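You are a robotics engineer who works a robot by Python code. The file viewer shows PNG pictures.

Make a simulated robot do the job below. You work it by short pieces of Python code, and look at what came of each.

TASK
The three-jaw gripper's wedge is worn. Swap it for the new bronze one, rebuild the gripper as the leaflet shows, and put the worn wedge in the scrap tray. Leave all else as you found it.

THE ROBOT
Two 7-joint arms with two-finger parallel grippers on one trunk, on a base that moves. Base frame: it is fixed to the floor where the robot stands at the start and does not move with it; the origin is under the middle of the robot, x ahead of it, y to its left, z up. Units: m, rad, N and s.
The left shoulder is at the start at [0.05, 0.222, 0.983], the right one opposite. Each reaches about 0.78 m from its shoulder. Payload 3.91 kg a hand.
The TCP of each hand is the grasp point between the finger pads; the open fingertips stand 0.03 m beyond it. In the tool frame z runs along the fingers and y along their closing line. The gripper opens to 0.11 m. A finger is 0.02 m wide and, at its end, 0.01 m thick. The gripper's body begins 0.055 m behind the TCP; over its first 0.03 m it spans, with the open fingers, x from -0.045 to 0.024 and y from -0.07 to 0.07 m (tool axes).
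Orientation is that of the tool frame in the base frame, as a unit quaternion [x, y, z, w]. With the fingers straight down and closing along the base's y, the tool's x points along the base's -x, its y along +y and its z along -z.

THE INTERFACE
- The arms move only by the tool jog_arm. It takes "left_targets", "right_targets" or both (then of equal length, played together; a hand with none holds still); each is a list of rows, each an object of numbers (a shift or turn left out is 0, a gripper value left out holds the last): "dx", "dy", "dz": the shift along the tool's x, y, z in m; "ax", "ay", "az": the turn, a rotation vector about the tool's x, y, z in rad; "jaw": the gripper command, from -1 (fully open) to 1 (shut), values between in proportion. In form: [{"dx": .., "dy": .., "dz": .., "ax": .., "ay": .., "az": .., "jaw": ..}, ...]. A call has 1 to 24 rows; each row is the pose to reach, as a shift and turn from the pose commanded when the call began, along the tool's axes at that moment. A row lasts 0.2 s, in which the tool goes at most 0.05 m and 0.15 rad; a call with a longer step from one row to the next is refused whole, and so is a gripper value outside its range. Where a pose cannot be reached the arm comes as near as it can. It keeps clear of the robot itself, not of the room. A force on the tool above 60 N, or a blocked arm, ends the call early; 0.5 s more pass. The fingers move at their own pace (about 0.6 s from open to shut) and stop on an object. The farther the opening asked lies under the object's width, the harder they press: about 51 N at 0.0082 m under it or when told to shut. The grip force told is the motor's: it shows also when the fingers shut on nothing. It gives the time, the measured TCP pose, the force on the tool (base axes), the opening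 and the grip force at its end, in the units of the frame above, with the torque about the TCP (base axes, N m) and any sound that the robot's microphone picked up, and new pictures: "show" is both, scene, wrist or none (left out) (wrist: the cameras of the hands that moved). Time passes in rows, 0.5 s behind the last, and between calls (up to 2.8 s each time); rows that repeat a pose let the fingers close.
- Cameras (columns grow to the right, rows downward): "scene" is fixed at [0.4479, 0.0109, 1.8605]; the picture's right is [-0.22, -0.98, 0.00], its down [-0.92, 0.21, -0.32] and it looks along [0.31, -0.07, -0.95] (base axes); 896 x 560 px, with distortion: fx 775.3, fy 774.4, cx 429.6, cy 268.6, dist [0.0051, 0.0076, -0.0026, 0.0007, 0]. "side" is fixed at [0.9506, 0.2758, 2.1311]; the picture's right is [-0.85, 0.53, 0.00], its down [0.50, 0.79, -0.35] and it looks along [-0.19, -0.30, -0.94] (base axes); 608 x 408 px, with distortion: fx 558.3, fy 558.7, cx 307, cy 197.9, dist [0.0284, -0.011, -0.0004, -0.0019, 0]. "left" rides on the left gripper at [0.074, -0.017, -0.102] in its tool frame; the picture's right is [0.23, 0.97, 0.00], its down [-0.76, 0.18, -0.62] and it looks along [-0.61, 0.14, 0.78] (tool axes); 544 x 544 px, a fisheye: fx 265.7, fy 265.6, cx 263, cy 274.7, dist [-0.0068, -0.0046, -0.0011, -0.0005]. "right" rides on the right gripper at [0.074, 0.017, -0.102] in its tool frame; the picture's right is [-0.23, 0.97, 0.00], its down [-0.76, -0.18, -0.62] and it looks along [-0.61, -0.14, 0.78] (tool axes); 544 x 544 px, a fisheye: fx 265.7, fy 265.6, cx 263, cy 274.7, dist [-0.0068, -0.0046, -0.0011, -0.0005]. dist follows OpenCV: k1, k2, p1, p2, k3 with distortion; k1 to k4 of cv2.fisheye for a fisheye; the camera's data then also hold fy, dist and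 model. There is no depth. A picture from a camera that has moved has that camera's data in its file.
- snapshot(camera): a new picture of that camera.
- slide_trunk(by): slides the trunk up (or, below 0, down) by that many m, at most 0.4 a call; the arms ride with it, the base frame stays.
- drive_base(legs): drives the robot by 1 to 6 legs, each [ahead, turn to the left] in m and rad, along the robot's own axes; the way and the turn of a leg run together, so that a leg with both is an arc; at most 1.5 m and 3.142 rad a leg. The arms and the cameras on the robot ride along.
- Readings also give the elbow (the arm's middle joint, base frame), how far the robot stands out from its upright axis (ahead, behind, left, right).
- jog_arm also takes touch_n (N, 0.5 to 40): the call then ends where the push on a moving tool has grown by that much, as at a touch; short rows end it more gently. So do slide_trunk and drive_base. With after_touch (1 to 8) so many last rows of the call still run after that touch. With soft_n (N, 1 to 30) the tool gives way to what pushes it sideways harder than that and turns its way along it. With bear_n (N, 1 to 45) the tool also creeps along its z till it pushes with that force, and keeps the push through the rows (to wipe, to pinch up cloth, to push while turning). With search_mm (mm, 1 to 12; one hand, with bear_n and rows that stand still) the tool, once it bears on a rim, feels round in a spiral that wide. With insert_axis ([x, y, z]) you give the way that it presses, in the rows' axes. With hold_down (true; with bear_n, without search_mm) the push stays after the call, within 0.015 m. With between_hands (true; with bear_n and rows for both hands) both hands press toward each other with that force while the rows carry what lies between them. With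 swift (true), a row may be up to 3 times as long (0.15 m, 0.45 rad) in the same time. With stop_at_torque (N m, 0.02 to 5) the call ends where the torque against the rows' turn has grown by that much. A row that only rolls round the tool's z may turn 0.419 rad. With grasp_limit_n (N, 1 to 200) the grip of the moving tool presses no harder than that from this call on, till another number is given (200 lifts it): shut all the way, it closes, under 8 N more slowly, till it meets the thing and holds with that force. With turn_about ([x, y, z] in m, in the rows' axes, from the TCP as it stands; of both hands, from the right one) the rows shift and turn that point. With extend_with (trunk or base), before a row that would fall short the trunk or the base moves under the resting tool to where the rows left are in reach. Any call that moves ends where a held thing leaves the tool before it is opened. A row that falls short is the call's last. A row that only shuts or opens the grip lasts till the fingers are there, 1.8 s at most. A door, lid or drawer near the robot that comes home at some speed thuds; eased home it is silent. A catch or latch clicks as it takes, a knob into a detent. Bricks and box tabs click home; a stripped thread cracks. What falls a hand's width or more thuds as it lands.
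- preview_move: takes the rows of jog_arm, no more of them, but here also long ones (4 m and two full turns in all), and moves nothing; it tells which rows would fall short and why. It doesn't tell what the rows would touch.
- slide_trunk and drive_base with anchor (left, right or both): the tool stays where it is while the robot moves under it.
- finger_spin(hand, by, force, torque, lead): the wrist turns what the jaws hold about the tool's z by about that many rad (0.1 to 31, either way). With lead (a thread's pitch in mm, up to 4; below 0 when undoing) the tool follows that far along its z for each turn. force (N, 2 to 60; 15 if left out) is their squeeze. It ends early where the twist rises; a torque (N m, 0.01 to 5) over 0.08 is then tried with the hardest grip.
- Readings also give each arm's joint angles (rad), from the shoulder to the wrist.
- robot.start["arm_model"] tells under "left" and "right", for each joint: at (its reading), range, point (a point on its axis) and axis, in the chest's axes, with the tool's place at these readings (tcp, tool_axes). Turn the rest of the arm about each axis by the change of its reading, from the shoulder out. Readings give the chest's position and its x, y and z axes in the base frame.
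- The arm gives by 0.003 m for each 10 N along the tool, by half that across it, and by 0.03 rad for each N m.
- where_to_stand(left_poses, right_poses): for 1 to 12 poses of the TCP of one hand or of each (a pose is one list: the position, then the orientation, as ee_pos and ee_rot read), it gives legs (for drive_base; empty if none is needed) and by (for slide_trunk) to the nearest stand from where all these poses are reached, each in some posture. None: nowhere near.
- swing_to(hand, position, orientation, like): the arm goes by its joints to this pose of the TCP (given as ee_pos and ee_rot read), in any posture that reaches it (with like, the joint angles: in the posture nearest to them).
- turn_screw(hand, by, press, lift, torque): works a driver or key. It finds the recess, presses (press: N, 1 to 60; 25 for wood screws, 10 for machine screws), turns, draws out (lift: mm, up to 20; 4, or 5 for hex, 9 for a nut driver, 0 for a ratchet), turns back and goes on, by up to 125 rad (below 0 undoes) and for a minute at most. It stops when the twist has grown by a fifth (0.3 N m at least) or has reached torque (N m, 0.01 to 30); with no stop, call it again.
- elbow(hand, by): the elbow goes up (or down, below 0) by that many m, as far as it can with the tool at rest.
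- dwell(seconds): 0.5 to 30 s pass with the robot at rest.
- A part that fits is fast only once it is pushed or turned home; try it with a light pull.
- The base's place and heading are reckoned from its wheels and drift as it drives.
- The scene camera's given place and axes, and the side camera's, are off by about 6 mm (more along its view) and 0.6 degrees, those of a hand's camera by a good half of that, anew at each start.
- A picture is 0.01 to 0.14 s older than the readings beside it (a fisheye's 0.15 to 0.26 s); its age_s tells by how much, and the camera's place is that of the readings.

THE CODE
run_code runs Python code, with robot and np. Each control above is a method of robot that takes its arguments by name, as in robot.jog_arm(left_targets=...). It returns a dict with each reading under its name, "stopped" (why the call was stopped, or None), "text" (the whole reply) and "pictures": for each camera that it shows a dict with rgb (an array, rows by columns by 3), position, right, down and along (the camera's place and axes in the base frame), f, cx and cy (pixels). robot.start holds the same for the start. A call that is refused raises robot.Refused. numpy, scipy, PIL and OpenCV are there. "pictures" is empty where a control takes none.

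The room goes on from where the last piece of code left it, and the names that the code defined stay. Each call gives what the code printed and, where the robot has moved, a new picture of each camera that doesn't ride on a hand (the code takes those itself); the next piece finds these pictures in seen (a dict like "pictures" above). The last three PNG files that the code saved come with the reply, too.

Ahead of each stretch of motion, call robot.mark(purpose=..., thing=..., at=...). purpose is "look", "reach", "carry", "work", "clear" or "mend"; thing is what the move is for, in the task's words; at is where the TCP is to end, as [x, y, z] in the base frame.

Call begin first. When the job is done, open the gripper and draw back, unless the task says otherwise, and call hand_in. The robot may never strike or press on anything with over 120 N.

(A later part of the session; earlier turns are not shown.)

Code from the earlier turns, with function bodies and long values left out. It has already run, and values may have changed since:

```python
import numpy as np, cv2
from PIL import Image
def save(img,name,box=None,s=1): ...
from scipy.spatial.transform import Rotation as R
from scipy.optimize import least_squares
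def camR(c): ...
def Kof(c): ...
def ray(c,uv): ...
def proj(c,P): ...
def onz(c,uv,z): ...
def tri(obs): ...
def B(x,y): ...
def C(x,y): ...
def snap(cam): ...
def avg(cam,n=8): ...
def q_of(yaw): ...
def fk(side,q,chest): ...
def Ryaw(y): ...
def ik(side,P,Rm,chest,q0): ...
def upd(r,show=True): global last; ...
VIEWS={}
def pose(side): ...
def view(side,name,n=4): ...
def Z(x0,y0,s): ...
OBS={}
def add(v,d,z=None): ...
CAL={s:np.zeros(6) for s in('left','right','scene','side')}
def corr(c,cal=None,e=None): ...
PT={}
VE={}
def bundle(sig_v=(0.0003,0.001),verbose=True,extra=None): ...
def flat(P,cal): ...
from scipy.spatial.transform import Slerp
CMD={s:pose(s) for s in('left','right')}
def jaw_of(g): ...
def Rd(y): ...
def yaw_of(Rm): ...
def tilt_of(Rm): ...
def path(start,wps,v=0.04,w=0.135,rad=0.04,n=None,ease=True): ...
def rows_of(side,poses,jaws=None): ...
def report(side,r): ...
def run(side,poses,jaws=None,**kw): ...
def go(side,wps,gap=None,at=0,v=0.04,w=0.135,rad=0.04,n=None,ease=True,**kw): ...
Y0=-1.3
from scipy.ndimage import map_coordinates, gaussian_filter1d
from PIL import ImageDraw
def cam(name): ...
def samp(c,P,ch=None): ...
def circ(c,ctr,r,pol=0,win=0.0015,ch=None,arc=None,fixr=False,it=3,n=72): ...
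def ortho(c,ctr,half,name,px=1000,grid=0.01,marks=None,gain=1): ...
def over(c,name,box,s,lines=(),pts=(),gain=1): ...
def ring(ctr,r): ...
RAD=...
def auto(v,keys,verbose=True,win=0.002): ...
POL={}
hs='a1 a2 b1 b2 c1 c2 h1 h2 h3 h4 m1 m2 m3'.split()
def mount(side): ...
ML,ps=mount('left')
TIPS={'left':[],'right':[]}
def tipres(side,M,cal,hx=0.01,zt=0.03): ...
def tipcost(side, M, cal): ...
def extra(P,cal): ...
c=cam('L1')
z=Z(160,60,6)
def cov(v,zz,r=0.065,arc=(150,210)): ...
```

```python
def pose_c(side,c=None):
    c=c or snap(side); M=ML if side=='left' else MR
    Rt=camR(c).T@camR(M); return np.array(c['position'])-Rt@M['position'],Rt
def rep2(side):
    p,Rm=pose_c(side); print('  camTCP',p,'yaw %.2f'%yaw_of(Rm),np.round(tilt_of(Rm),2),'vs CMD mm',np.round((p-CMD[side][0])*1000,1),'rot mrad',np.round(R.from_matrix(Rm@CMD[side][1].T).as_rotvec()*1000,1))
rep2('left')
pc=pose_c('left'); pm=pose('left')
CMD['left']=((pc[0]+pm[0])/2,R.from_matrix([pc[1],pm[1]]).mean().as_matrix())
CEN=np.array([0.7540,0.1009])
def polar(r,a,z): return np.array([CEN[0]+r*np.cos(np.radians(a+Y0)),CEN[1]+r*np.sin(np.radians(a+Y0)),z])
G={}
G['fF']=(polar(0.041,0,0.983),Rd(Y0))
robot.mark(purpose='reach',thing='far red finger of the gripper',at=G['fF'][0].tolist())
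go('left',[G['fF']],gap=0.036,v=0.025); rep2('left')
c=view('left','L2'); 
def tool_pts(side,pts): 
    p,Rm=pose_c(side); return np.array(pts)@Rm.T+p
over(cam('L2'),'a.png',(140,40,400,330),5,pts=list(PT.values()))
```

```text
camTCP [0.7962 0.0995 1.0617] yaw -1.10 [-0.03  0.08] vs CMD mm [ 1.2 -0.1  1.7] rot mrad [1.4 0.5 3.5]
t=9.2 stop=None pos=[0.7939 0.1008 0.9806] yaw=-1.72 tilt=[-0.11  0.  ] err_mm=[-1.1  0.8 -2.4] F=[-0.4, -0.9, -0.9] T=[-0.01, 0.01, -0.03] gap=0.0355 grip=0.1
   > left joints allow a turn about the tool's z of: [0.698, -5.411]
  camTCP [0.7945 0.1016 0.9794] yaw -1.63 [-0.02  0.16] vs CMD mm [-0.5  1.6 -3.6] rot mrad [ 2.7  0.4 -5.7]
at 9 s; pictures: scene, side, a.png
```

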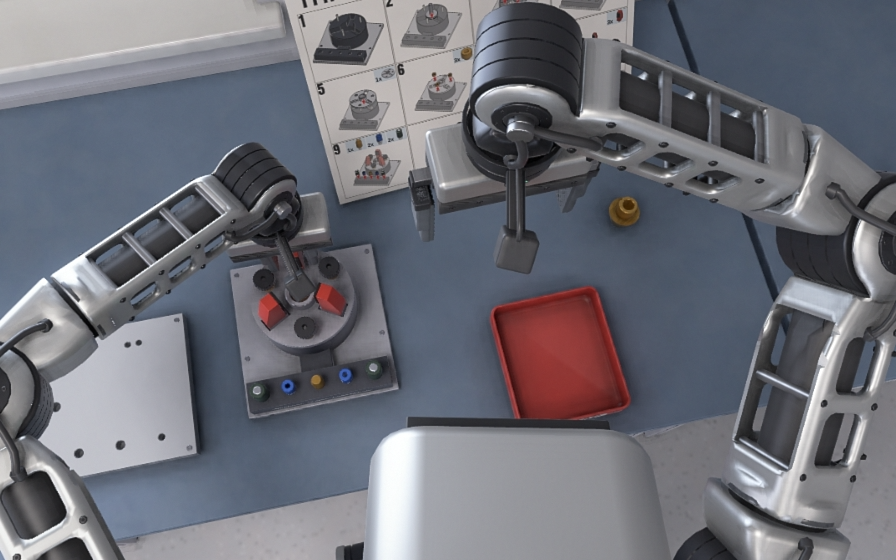

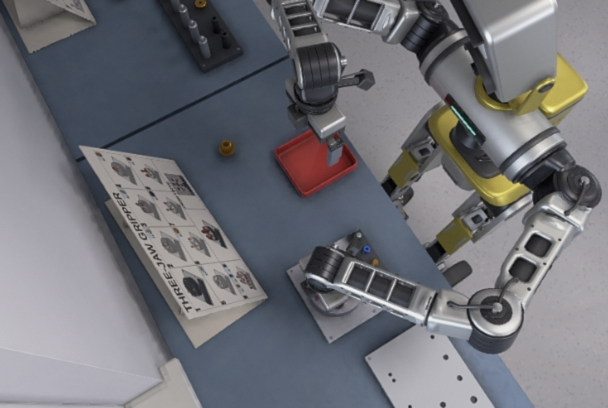

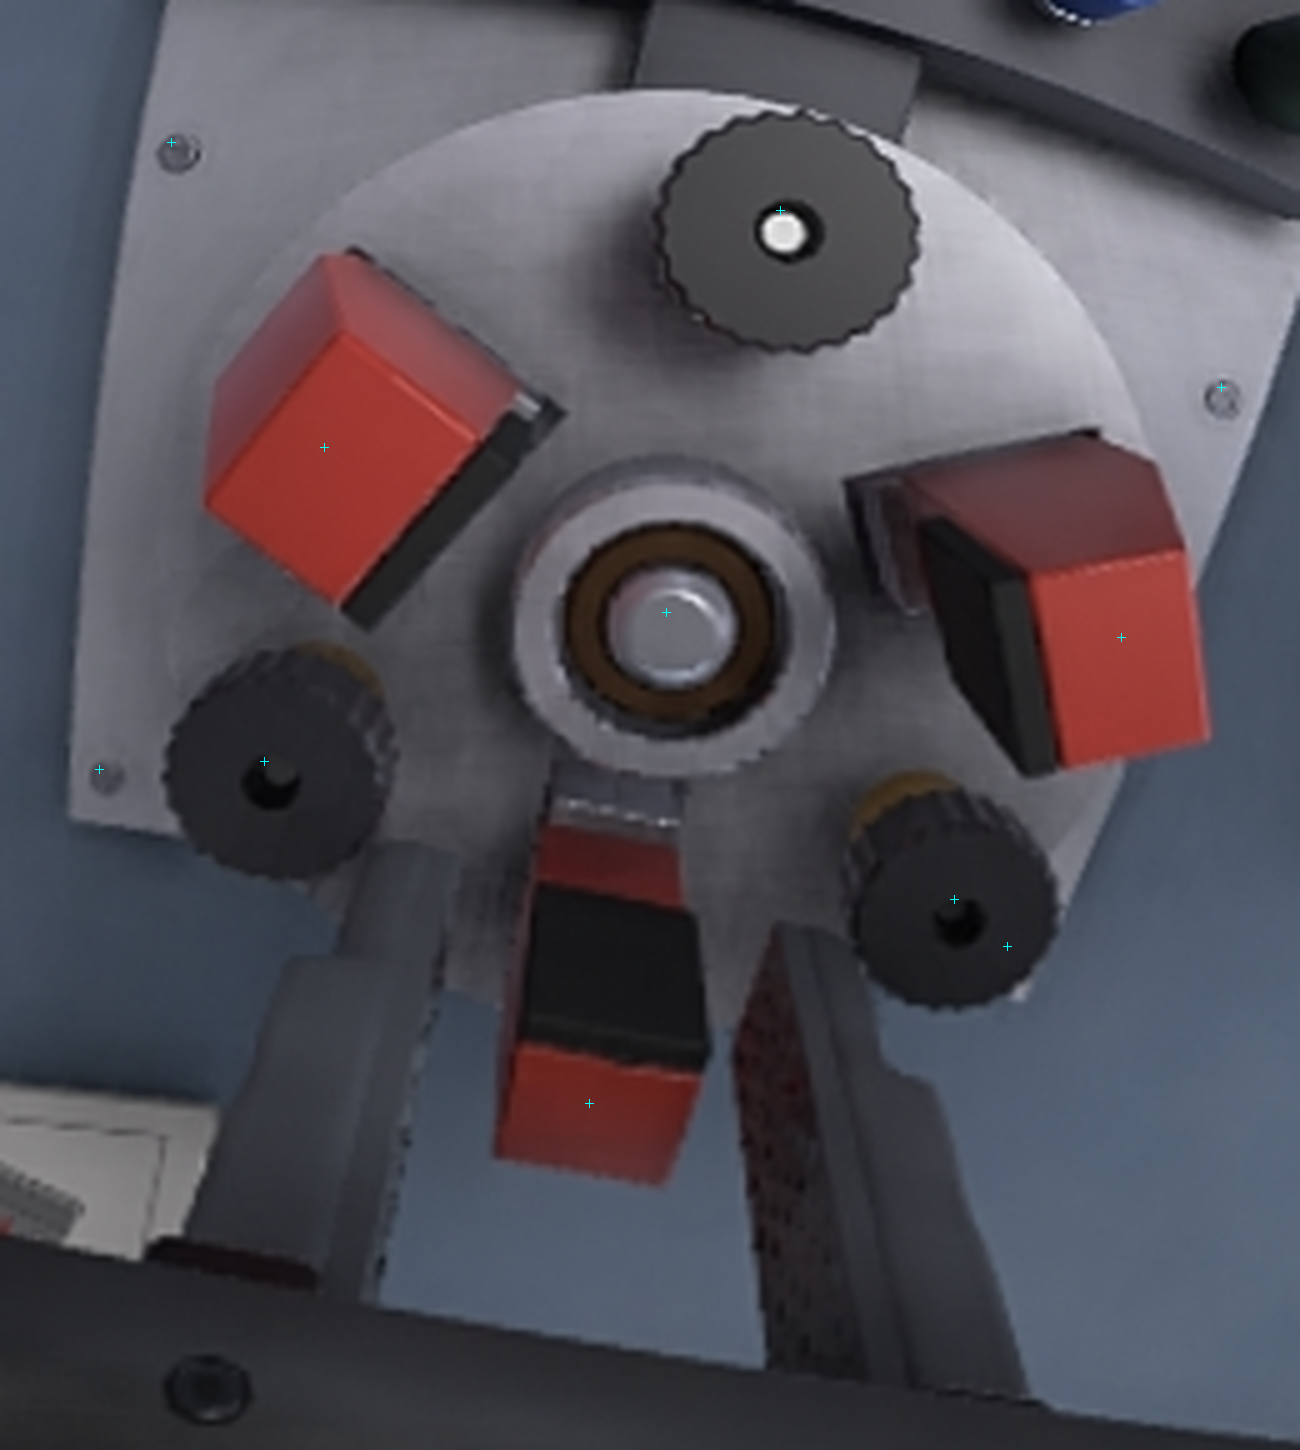

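```python
for i in range(3):
    r=robot.snapshot(camera='left'); c=r['pictures']['left']
    print({k:v for k,v in r.items() if k!='pictures'},c['age_s'],c['position'],c['along'],np.abs(c['rgb']-VIEWS['L2']['rgb']).mean())
print([ (k,v['age_s']) for k,v in VIEWS.items()])
add('L2',dict(scrNR=(178,152),scrNL=(1222,399),scrFR=(106,777),rod=(671,627),nutN=(788,231),nutR=(271,783),nutL=(958,921),fF=(597,1115),fL=(1120,657),fR=(341,467)),Z(140,40,5))
over(cam('L2'),'a.png',(0,0,544,544),2.5,pts=list(PT.values()))
```

```text
{'stopped': None, 'text': 'taken', 'taken': ''} 0.214 [0.7204 0.0864 1.0811] [ 0.6107  0.1249 -0.782 ] 3.3863850629865917
{'stopped': None, 'text': 'taken', 'taken': ''} 0.214 [0.7204 0.0864 1.0811] [ 0.6107  0.1249 -0.782 ] 5.42543292018094
{'stopped': None, 'text': 'taken', 'taken': ''} 0.214 [0.7204 0.0864 1.0811] [ 0.6107  0.1249 -0.782 ] 0.6395186233960496
[('L0', 0.198), ('R0', 0.187), ('S0', 0.049), ('D0', 0.049), ('L1', 0.215), ('L2', 0.214)]
at 9 s; pictures: a.png
```

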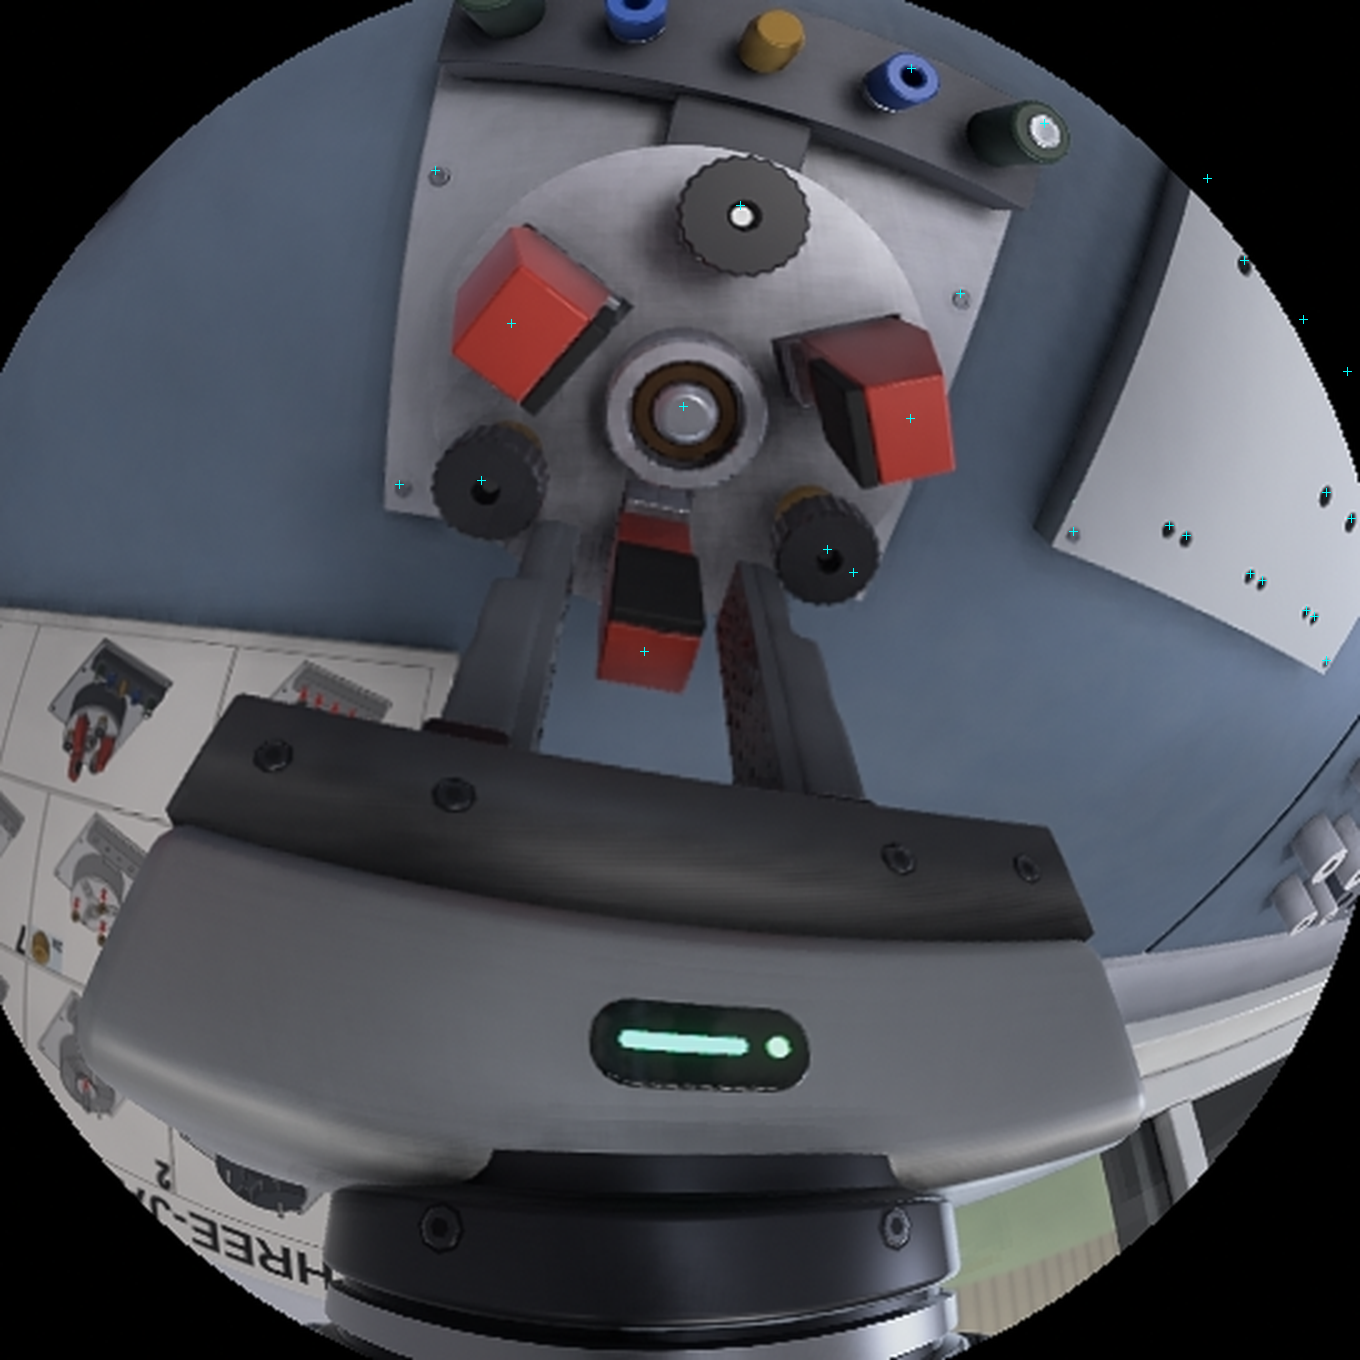

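```python
add('L2',dict(bL=(912,77),gL=(1044,131),pFR=(1073,535)),Z(0,0,2.5))
auto('L2','a1 a2 b1 b2 c1 c2 m1'.split(),win=0.003)
SIG=(0.0007,0.002)
bundle(SIG,extra=extra)
for k in 'rod fF fL fR nutN nutL nutR a1 a2 scrNR'.split(): print(k,PT[k])
def tcp_of(v):
    c=cam(v); M=corr(ML if c['side']=='left' else MR)
    Rt=camR(c).T@camR(M); return c['position']-Rt@M['position'],Rt
for v in ('L0','L1','L2'):
    p,Rm=tcp_of(v); print(v,p,yaw_of(Rm),tilt_of(Rm),'reading',VIEWS[v]['tcp'],yaw_of(VIEWS[v]['Rt']),'cam',pose_c('left',VIEWS[v])[0])
p,Rm=tcp_of('L2'); print('finger top in tool',Rm.T@(PT['fF']-p))
n=snap('left'); print(np.abs(n['rgb'].astype(float)/n['rgb'].mean()-VIEWS['L2']['rgb']/VIEWS['L2']['rgb'].mean()).mean()*n['rgb'].mean())
```

```text
L2 {'a1': ([1.9, 0.2], np.float64(3.7), np.float64(0.1)), 'a2': ([1.9, 0.0], np.float64(3.54), np.float64(0.1)), 'b1': ([1.7, 0.5], np.float64(3.84), np.float64(0.1)), 'b2': ([1.8, 0.4], np.float64(3.46), np.float64(0.12)), 'c1': ([1.3, 0.1], np.float64(3.39), np.float64(0.16)), 'c2': ([2.0, 0.3], np.float64(3.5), np.float64(0.15)), 'm1': ([1.9, 0.5], np.float64(5.9), np.float64(0.16))}
D0 rms 0.12 worst gR 0.28 e None
L0 rms 0.22 worst wedge 0.74 e [ 0.5  0.2  0.  -0.5 -0.7 -0.3]
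L1 rms 0.18 worst pNR 0.51 e [ 0.1  0.6  0.7 -0.8  1.  -0.2]
L2 rms 0.19 worst nutR 0.73 e [-0.5 -0.5 -0.8  0.6  0.2 -0.1]
R0 rms 0.17 worst fL 0.79 e [-0.2 -0.2  0.1 -0.2 -0.3 -0.1]
S0 rms 0.14 worst fF 0.42 e None
left [ 1.4  2.  -4.  -3.5  2.8  0.6]
right [-3.6 -4.3  1.5 -1.1 -1.8 -0.8]
scene [ 3.3 -0.2 26.  -3.6 -1.9  0.4]
side [ 5.3 -2.9 -1.7 -6.8  2.  -3.6]
rod [0.7549 0.1011 0.9424]
fF [0.7924 0.1005 0.9827]
fL [0.738  0.1346 0.9805]
fR [0.7358 0.07   0.9847]
nutN [0.7093 0.1023 0.9487]
nutL [0.7787 0.1402 0.9512]
nutR [0.7773 0.0607 0.9506]
a1 [0.7568 0.3197 0.8732]
a2 [0.7572 0.3336 0.8732]
scrNR [0.7045 0.0152 0.8655]
L0 [0.6022 0.1581 1.2843] 0.46019937781220566 [0.1262 0.0069] reading [0.6022 0.1566 1.2835] 0.34377364576003183 cam [0.6021 0.1577 1.2841]
L1 [0.7971 0.0999 1.0616] -1.0553813224507327 [0.0066 0.1317] reading [0.7968 0.1004 1.0627] -1.0312951556839174 cam [0.7962 0.0995 1.0617]
L2 [0.7937 0.1009 0.9797] -1.6178151912854948 [-0.0532  0.1519] reading [0.7939 0.1008 0.9806] -1.718746205391232 cam [0.7945 0.1016 0.9794]
finger top in tool [ 0.0013 -0.0004 -0.003 ]
0.6741451746070816
at 9 s; pictures: none, as the robot has not moved
```

```python
def grip(side,gap,**kw):
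    return run(side,[CMD[side]],[jaw_of(gap)],**kw)
robot.mark(purpose='work',thing='pull the far red finger off its jaw',at=(G['fF'][0]+[0,0,0.025]).tolist())
grip('left',0.0)
c=view('left','L3',2)
G['fF']=CMD['left']
p,Rm=CMD['left']
go('left',[(p+[0,0,0.024],Rm)],v=0.008,touch_n=20)
c=view('left','L4'); 
a=over(cam('L3'),None,(180,130,340,310),5); b=over(cam('L4'),None,(180,130,340,310),5)
def cat(ims,name):
    W=sum(i.width for i in ims); H=max(i.height for i in ims); o=Image.new('RGB',(W,H)); x=0
    for i in ims: o.paste(i,(x,0)); x+=i.width
    o.save(name)
cat([a,b],'a.png')
```

```text
t=9.9 stop=None pos=[0.7933 0.1005 0.9817] yaw=-1.61 tilt=[-0.24 -0.46] err_mm=[-1.7  0.5 -1.3] F=[-0.7, -1.4, 0.5] T=[-0.06, 0.02, 0.04] gap=0.017 grip=51.2
   > left joints allow a turn about the tool's z of: [0.698, -5.411]
t=11.3 stop=None pos=[0.7953 0.0996 1.0074] yaw=-1.72 tilt=[-0.12 -0.34] err_mm=[ 0.3 -0.4  0.4] F=[0.3, 0.3, -0.8] T=[-0.02, 0.02, 0.0] gap=0.017 grip=50.5
   > left joints allow a turn about the tool's z of: [0.698, -5.411]
   > heard: pop
at 11 s; pictures: scene, side, a.png
```

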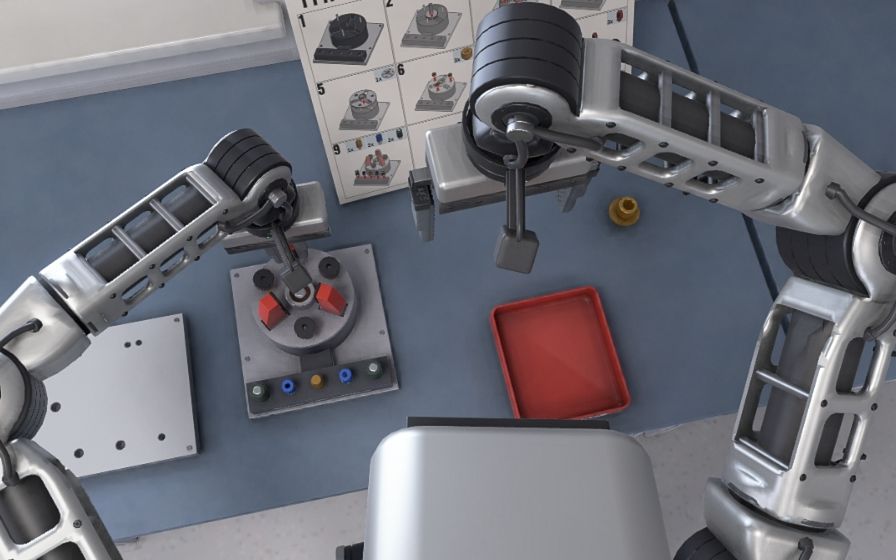

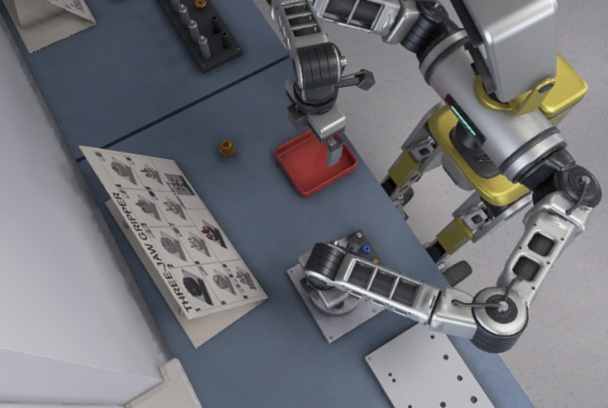

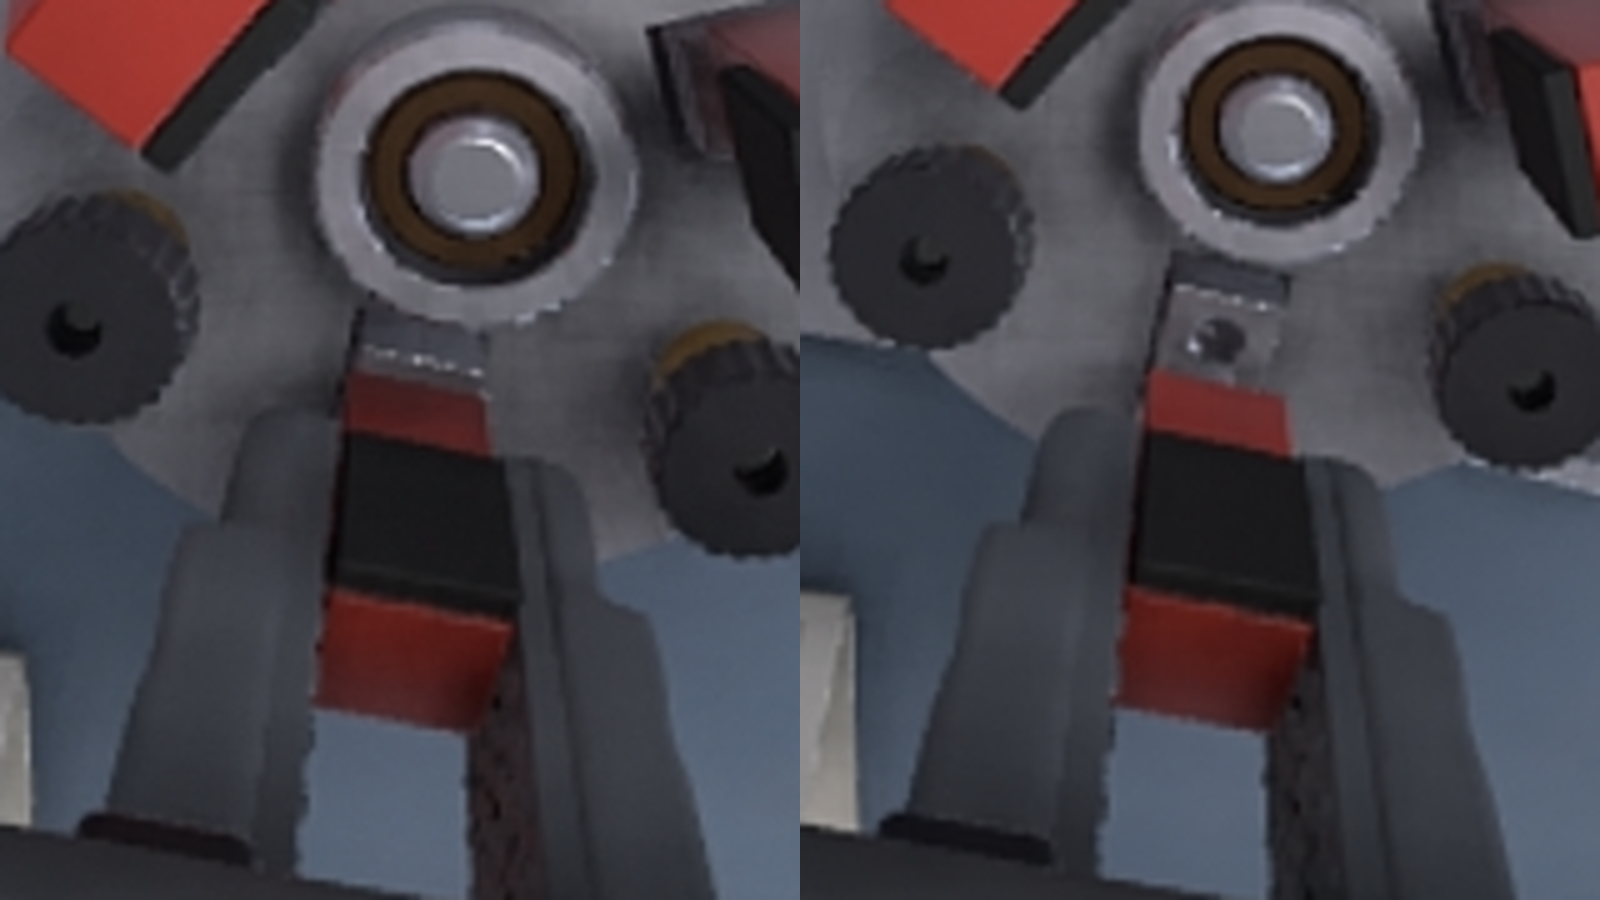

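```python
ML,ps=mount('left'); print(ps.mean(0),ps.std(0))
def fuse(c):
    if 'raw' not in c: c['raw']={k:np.array(c[k]) for k in('position','right','down','along')}
    M=ML if c['side']=='left' else MR
    p2=c['tcp']+c['Rt']@M['position']; M2=camR(M)@c['Rt'].T
    Mm=R.from_matrix([camR(c['raw']),M2]).mean(weights=[0.55,0.45]).as_matrix()
    c['position']=(c['raw']['position']+p2)/2; c['right'],c['down'],c['along']=Mm
def mount(side):
    vs=[c for c in VIEWS.values() if c['side']==side]
    ps=[c['Rt'].T@(c.get('raw',c)['position']-c['tcp']) for c in vs]; Ms=[camR(c.get('raw',c))@c['Rt'] for c in vs]
    c=robot.start['pictures'][side]; Rt=R.from_quat(robot.start[side+'_ee_rot']).as_matrix()
    ps.append(Rt.T@(c['position']-np.array(robot.start[side+'_ee_pos']))); Ms.append(camR(c)@Rt)
    M=R.from_matrix(Ms).mean().as_matrix()
    d={k:v for k,v in vs[0].items() if k not in('rgb','raw')}; d['position']=np.mean(ps,0); d['right'],d['down'],d['along']=M
    return d,np.array(ps)
MR,_=mount('right')
for c in VIEWS.values():
    if c['side'] in('left','right'): fuse(c)
_view=view
def view(side,name,n=4):
    c=_view(side,name,n); fuse(c); VE.pop(name,None); return c
def patch(c,P,half,res=0.00025):
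    n=int(round(half/res)); u=np.arange(-n,n+1)*res; X,Yy=np.meshgrid(u,u,indexing='ij')
    Q=np.stack([P[0]+X,P[1]+Yy,0*X+P[2]],-1); uv=proj(c,Q.reshape(-1,3)).reshape(2*n+1,2*n+1,2).astype(np.float32)
    return cv2.remap(c['rgb'].astype(np.float32),uv[...,0],uv[...,1],cv2.INTER_CUBIC)
HALF=dict(rod=0.0125,nutN=0.014,nutL=0.014,nutR=0.014,bL=0.007,bR=0.007,gL=0.007,gR=0.007,fL=0.009,fR=0.009,fF=0.009)
def visible(c,P):
    uv=proj(c,P); 
    if c['model']=='fisheye':
        return np.hypot(uv[0]-263,uv[1]-274.7)<285 and 6<uv[0]<538 and 6<uv[1]<(265+ (uv[0]-100)*0.155 if c['side']=='left' else 335-(uv[0]-110)*0.15)
    return 5<uv[0]<c['rgb'].shape[1]-5 and 5<uv[1]<c['rgb'].shape[0]-5
def match(v,k,ref=None,search=0.004,res=0.00025):
    c=cam(v)
    if ref is None:
        cand=[w for (w,kk) in OBS if kk==k and w!=v and VIEWS[w]['side']==c['side']] or [w for (w,kk) in OBS if kk==k and w!=v]
        d0=PT[k]-c['position']
        ref=min(cand,key=lambda w:np.linalg.norm((PT[k]-VIEWS[w]['position'])-d0))
    cr=cam(ref); P0=onz(cr,OBS[(ref,k)],PT[k][2]); h=HALF.get(k,RAD.get(k,0.003)+0.002)
    T=patch(cr,P0,h,res); I=patch(c,PT[k],h+search,res)
    m=cv2.matchTemplate(I.mean(2),T.mean(2),cv2.TM_CCOEFF_NORMED); i,j=np.unravel_index(m.argmax(),m.shape)
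    if i in(0,m.shape[0]-1) or j in(0,m.shape[1]-1): return None,0
    sub=lambda a,b,e:(a-e)/(2*(a-2*b+e))
    di=i+sub(m[i-1,j],m[i,j],m[i+1,j])-(m.shape[0]-1)/2; dj=j+sub(m[i,j-1],m[i,j],m[i,j+1])-(m.shape[1]-1)/2
    return proj(c,PT[k]+[di*res,dj*res,0]),m[i,j]
SIG=(0.0005,0.0015)
def pnp(v,verbose=True):
    ks=[k for (w,k) in OBS if w==v and k in PT]; P=np.array([PT[k] for k in ks]); uv=np.array([OBS[(v,k)] for k in ks])
    f=lambda e:np.r_[(proj(corr(VIEWS[v],None,e),P)-uv).ravel()/0.3,e/np.repeat(SIG,3)]
    s=least_squares(f,np.zeros(6),loss='soft_l1',f_scale=1.5,x_scale=0.001); VE[v]=s.x
    r=np.linalg.norm(s.fun[:-6].reshape(-1,2),axis=1)*0.3
    if verbose: print(v,'pnp',{k:round(float(x),1) for k,x in zip(ks,r)},'e',np.round(s.x*1000,1))
    return dict(zip(ks,r))
HOLES='a1 a2 b1 b2 c1 c2 h1 h2 h3 h4 m1 m2 m3'.split()
STATIC='scrNR scrNL scrFR scrFL bL bR gL gR pNR pFR pFL'.split()
def locate(v,keys,thr=0.75,verbose=True):
    c=cam(v)
    for k in [k for (w,k) in OBS if w==v and k in keys]: OBS.pop((v,k))
    for k in keys:
        if not visible(c,PT[k]): continue
        uv,s=match(v,k)
        if s>thr:
            if k in HOLES:
                ctr,r,res=circ(c,onz(c,uv,PT[k][2]),RAD[k],1,win=0.0015)
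                if abs(r-RAD[k])>0.0006 or res>0.25: continue
                uv=proj(c,ctr)
            OBS[(v,k)]=uv
    r=pnp(v,False)
    for k,x in r.items():
        if x>1.3 and k in keys: OBS.pop((v,k))
    pnp(v,verbose)
    p,Rm=tcp_of(v)
    if verbose: print('  tcp',p,'yaw %.2f'%yaw_of(Rm),'tilt',np.round(tilt_of(Rm),2))
    return p,Rm
bundle(SIG,extra=extra,verbose=False)
keys=STATIC+HOLES+'rod nutN nutL nutR fL fR'.split()
locate('L3',keys); locate('L4',keys)
bundle(SIG,extra=extra)
z=Z(180,130,5)
for zz in (0.918,0.922,0.926,0.93): print(zz,onz(cam('L4'),z(1218-800,340),zz))
for zz in (0.918,0.921,0.924,0.927):
    print(zz,[(v,np.round(np.r_[x[0][:2],x[1]]*1000,1).tolist()) for v in('L0','L1','L2','R0','S0') for x in [circ(cam(v),[PT['rod'][0],PT['rod'][1],zz],0.063,-1,win=0.003)]])
print(PT['rod'],tcp_of('L3')[0])
```

```text
[ 0.0737 -0.0171 -0.1015] [0.0005 0.0006 0.0007]
L3 pnp {'scrNR': 0.2, 'scrNL': 0.1, 'scrFR': 0.2, 'bL': 0.2, 'gL': 0.2, 'pFR': 0.1, 'a1': 0.3, 'a2': 0.2, 'b1': 0.1, 'b2': 0.1, 'c1': 0.2, 'c2': 0.3, 'm1': 0.2, 'rod': 0.3, 'nutN': 0.2, 'nutL': 0.8, 'nutR': 0.8, 'fL': 0.3, 'fR': 0.4} e [ 0.8 -0.1  1.9 -0.5 -1.5  0.2]
  tcp [0.7941 0.101  0.9805] yaw -1.65 tilt [-0.17 -0.52]
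L4 pnp {'scrNR': 0.1, 'scrNL': 0.2, 'scrFR': 0.5, 'bL': 0.1, 'bR': 0.0, 'gL': 0.1, 'pFR': 0.0, 'a1': 0.2, 'h1': 0.3, 'rod': 0.2, 'nutN': 0.5, 'nutR': 1.3, 'fL': 1.0, 'fR': 0.9} e [ 0.6 -2.9  3.1  0.8  0.6 -1. ]
  tcp [0.7947 0.1001 1.0031] yaw -1.62 tilt [-0.18 -0.4 ]
D0 rms 0.13 worst rod 0.32 e None
L0 rms 0.24 worst wedge 0.74 e [ 0.3  0.3  0.1 -1.  -0.3 -0.8]
L1 rms 0.22 worst nutR 0.73 e [-0.5  0.4 -0.6  0.2  0.4  0.5]
L2 rms 0.14 worst nutR 0.35 e [-0.6  0.2 -1.9  0.1  0.8  0.1]
L3 rms 0.16 worst nutL 0.42 e [ 0.4  0.3  0.4 -0.7 -1.2  0.3]
L4 rms 0.27 worst nutR 0.83 e [ 0.3 -2.5  1.7  0.8  0.6 -0.8]
R0 rms 0.19 worst fL 0.69 e [-0.1 -0.1  0.  -0.1 -0.2 -0.1]
S0 rms 0.15 worst nutR 0.48 e None
left [ 1.5  1.8 -4.2 -4.9  2.4  0.3]
right [-3.2 -4.   1.  -1.3 -2.1 -0.6]
scene [ 2.4  0.3 28.9 -2.9 -1.3  0.4]
side [ 6.9 -2.9  3.5 -6.3  1.4 -3.3]
0.918 [0.7952 0.1014 0.918 ]
0.922 [0.7936 0.1011 0.922 ]
0.926 [0.792  0.1008 0.926 ]
0.93 [0.7904 0.1005 0.93  ]
0.918 [('L0', [756.5, 101.0, 62.6]), ('L1', [756.2, 101.5, 65.3]), ('L2', [754.2, 99.9, 63.5]), ('R0', [756.7, 102.5, 63.5]), ('S0', [757.8, 101.8, 63.4])]
0.921 [('L0', [757.3, 100.5, 64.3]), ('L1', [755.8, 101.3, 64.5]), ('L2', [754.8, 101.0, 64.0]), ('R0', [755.9, 101.3, 63.2]), ('S0', [756.8, 101.5, 63.2])]
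0.924 [('L0', [755.8, 100.8, 63.9]), ('L1', [755.4, 101.1, 63.7]), ('L2', [754.1, 100.8, 62.9]), ('R0', [754.7, 100.3, 63.1]), ('S0', [755.8, 101.2, 63.0])]
0.927 [('L0', [754.3, 101.0, 63.4]), ('L1', [755.0, 100.9, 63.0]), ('L2', [755.5, 101.0, 63.5]), ('R0', [755.2, 99.9, 63.2]), ('S0', [754.8, 100.9, 62.8])]
[0.7541 0.1005 0.9454] [0.7936 0.1006 0.9818]
at 11 s; pictures: none, as the robot has not moved
```

```python
import inspect
def path(start,wps,v=0.04,w=0.135,rad=0.04,n=None,ease=True):
    P=[np.array(start[0],float)]+[np.array(p,float) for p,r in wps]
    Rs=[start[1]]+[(Rd(r) if np.isscalar(r) else r) for p,r in wps]
    sl=Slerp(np.arange(len(P)),R.from_matrix(Rs))
    X=[np.r_[p,i] for i,p in enumerate(P)]
    dense=[X[0]]
    for i in range(1,len(X)-1):
        la=np.linalg.norm(P[i]-P[i-1]); lb=np.linalg.norm(P[i+1]-P[i])
        ra=rad[i-1] if np.ndim(rad) else rad
        a=X[i]+(X[i-1]-X[i])*min(0.5,ra/max(la,1e-6)); b=X[i]+(X[i+1]-X[i])*min(0.5,ra/max(lb,1e-6))
        s=dense[-1]
        dense+=[s+(a-s)*t for t in np.linspace(0,1,20)[1:]]
        dense+=[(1-t)**2*a+2*t*(1-t)*X[i]+t*t*b for t in np.linspace(0,1,20)[1:]]
    s=dense[-1]; dense+=[s+(X[-1]-s)*t for t in np.linspace(0,1,20)[1:]]
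    D=np.array(dense); D[:,3]=D[:,3].clip(0,len(P)-1); Q=sl(D[:,3])
    vv=np.interp(D[1:,3],np.arange(len(P)),v) if np.ndim(v) else v
    ds=np.maximum(np.linalg.norm(np.diff(D[:,:3],axis=0),axis=1)/vv,(Q[1:]*Q[:-1].inv()).magnitude()/w)+1e-9
    S=np.r_[0,np.cumsum(ds)]; L=S[-1]
    head,tail=([0.55],[0.55,0.18,0.02]) if ease is True else (([0.55],[0.5]) if ease=='short' else ([],[]))
    m=max(0 if ease else 1,int(np.ceil(L-sum(head)-sum(tail)))) if n is None else n
    wts=np.array(head+[1.0]*m+tail)
    ss=np.cumsum(wts)/wts.sum()*L
    out=[]
    for s in ss:
        x=[np.interp(s,S,D[:,j]) for j in range(4)]
        out.append((np.array(x[:3]),sl(min(x[3],len(P)-1)).as_matrix()))
    return out
LOOSE={'L2':5,'L4':8,'L1':2}
def bundle(sig_v=(0.0005,0.0015),verbose=True,extra=None,only=None):
    from scipy.sparse import lil_matrix
    vs=sorted({v for v,k in OBS}); cnt={}
    for v,k in OBS: cnt[k]=cnt.get(k,0)+1
    ks=sorted(k for k in cnt if cnt[k]>=2)
    for k in ks:
        if k not in PT: PT[k]=tri([(cam(v),OBS[(v,k)]) for v in vs if (v,k) in OBS])[0]
    cams=list(CAL); hv=[v for v in vs if VIEWS[v]['side'] in('left','right')]
    idx={v:[i for i,k in enumerate(ks) if (v,k) in OBS] for v in vs}
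    uv={v:np.array([OBS[(v,ks[i])] for i in idx[v]]) for v in vs}
    lite={v:{k:x for k,x in VIEWS[v].items() if k!='rgb'} for v in vs}
    x=np.r_[np.concatenate([CAL[c] for c in cams]),np.concatenate([VE.get(v,np.zeros(6)) for v in hv]),np.concatenate([PT[k] for k in ks])]
    n1=24; n2=n1+6*len(hv); h=1e-6
    for it in range(8):
        H=np.zeros((len(x),len(x))); g=np.zeros(len(x)); P=x[n2:].reshape(-1,3); rep=[]
        for v in vs:
            ci=6*cams.index(lite[v]['side']); cal=x[ci:ci+6].copy(); cols=[np.arange(ci,ci+6)]
            if v in hv: ei=n1+6*hv.index(v); cal+=x[ei:ei+6]; cols.append(np.arange(ei,ei+6))
            c=corr(lite[v],cal); Pv=P[idx[v]]; r0=proj(c,Pv)
            Jc=np.stack([(proj(corr(lite[v],cal+h*np.eye(6)[j]),Pv)-r0)/h for j in range(6)],-1)
            Jp=np.stack([(proj(c,Pv+h*np.eye(3)[j])-r0)/h for j in range(3)],-1)
            r=r0-uv[v]; nr=np.linalg.norm(r,axis=1); wt=1/0.3**2/np.sqrt(1+(nr/0.45)**2)
            rep.append(f"{v}:{nr.mean():.2f}({ks[idx[v][nr.argmax()]]} {nr.max():.1f})")
            for a,i in enumerate(idx[v]):
                cc=np.concatenate(cols+[n2+3*i+np.arange(3)]); J=np.concatenate([Jc[a]]*len(cols)+[Jp[a]],1)
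                H[np.ix_(cc,cc)]+=wt[a]*J.T@J; g[cc]+=wt[a]*J.T@r[a]
        sg=np.concatenate([np.repeat((0.003,0.005) if c in('left','right') else (0.015,0.012),3) for c in cams]+[np.repeat(sig_v,3)*LOOSE.get(v,1) for v in hv])
        H[np.arange(n2),np.arange(n2)]+=1/sg**2; g[:n2]+=x[:n2]/sg**2
        if extra:
            fe=lambda x:extra(dict(zip(ks,x[n2:].reshape(-1,3))),{c:x[6*i:6*i+6] for i,c in enumerate(cams)})
            r0=fe(x); cc=np.r_[np.arange(12),n2+2+3*np.arange(len(ks))]
            J=np.stack([(fe(x+h*(np.arange(len(x))==j))-r0)/h for j in cc],-1)
            H[np.ix_(cc,cc)]+=J.T@J; g[cc]+=J.T@r0
        dx=-np.linalg.solve(H+1e-3*np.eye(len(x)),g); x=x+dx
    for i,c in enumerate(cams): CAL[c]=x[6*i:6*i+6]
    for i,v in enumerate(hv): VE[v]=x[n1+6*i:n1+6*i+6]
    for i,k in enumerate(ks): PT[k]=x[n2+3*i:n2+3*i+3]
    if verbose:
        print(' '.join(rep[-14:]))
        for c in cams[:2]: print(c,np.round(CAL[c]*1000,1))
bundle(extra=extra)
for k in 'rod c1 c2 a1 a2 scrNR nutN'.split(): print(k,PT[k])
print(tcp_of('L3')[0],onz(cam('L4'),z(1218-800,340),0.928))
YP=np.degrees(np.arctan2(*(PT['c2']-PT['a1'])[[1,0]])); print(YP)
pc=(PT['c1']+PT['c2'])/2
tgt=np.array([pc[0],pc[1]-0.004,0.952])
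robot.mark(purpose='carry',thing='far red finger, to the holes in the parts plate',at=[tgt[0],tgt[1],0.926])
p,Rm=CMD['left']
go('left',[([p[0],p[1],1.055],Y0+5),([tgt[0]+0.01,tgt[1]-0.05,1.03],YP-8),(tgt,YP)],v=0.045,w=0.14,rad=[0.03,0.05])
c=view('left','L5'); locate('L5',keys[:-6])
VIEWS['S1']=dict(avg('scene',4),side='scene'); VIEWS['D1']=dict(avg('side',4),side='side'); view('right','R1')
over(cam('L5'),'a.png',(0,0,544,400),2.8,pts=list(PT.values()))
cat([ortho(cam(v),[0.79,0.101,0.928],0.03,None,px=520,gain=1.4) for v in('S1','D1','R1')],'b.png')
```

```text
D0:0.12(rod 0.3) L0:0.24(nutL 0.8) L1:0.22(nutR 0.7) L2:0.12(nutR 0.3) L3:0.14(nutL 0.4) L4:0.27(fL 0.8) R0:0.18(nutL 0.7) S0:0.14(nutR 0.5)
left [ 1.7  1.9 -4.1 -4.3  1.3  0.3]
right [-3.4 -3.8  0.9 -0.3 -2.7 -0.8]
rod [0.7537 0.1002 0.9453]
c1 [0.7589 0.4664 0.8765]
c2 [0.7593 0.4803 0.8765]
a1 [0.7557 0.3173 0.8763]
a2 [0.7559 0.3311 0.8764]
scrNR [0.7036 0.0149 0.8689]
nutN [0.7084 0.1016 0.9515]
[0.7932 0.1003 0.9818] [0.7906 0.1003 0.928 ]
88.7343951803823
t=14.8 stop=None pos=[0.7596 0.4688 0.9488] yaw=88.54 tilt=[-0.08 -0.24] err_mm=[ 0.5 -0.5 -3.2] F=[-0.4, 0.5, -0.8] T=[-0.01, -0.01, 0.03] gap=0.017 grip=51.2
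   > left joints allow a turn about the tool's z of: [1.571, -4.363]
L5 pnp {'a2': 0.3, 'b1': 0.1, 'b2': 0.7, 'h2': 0.4, 'h3': 0.2, 'h4': 0.0, 'm1': 0.1, 'm2': 0.1, 'm3': 0.5} e [ 0.5 -0.6 -1.9  0.6 -0.1  0.4]
  tcp [0.7596 0.4668 0.9501] yaw 88.54 tilt [-0.13 -0.32]
at 15 s; pictures: scene, side, a.png, b.png
```

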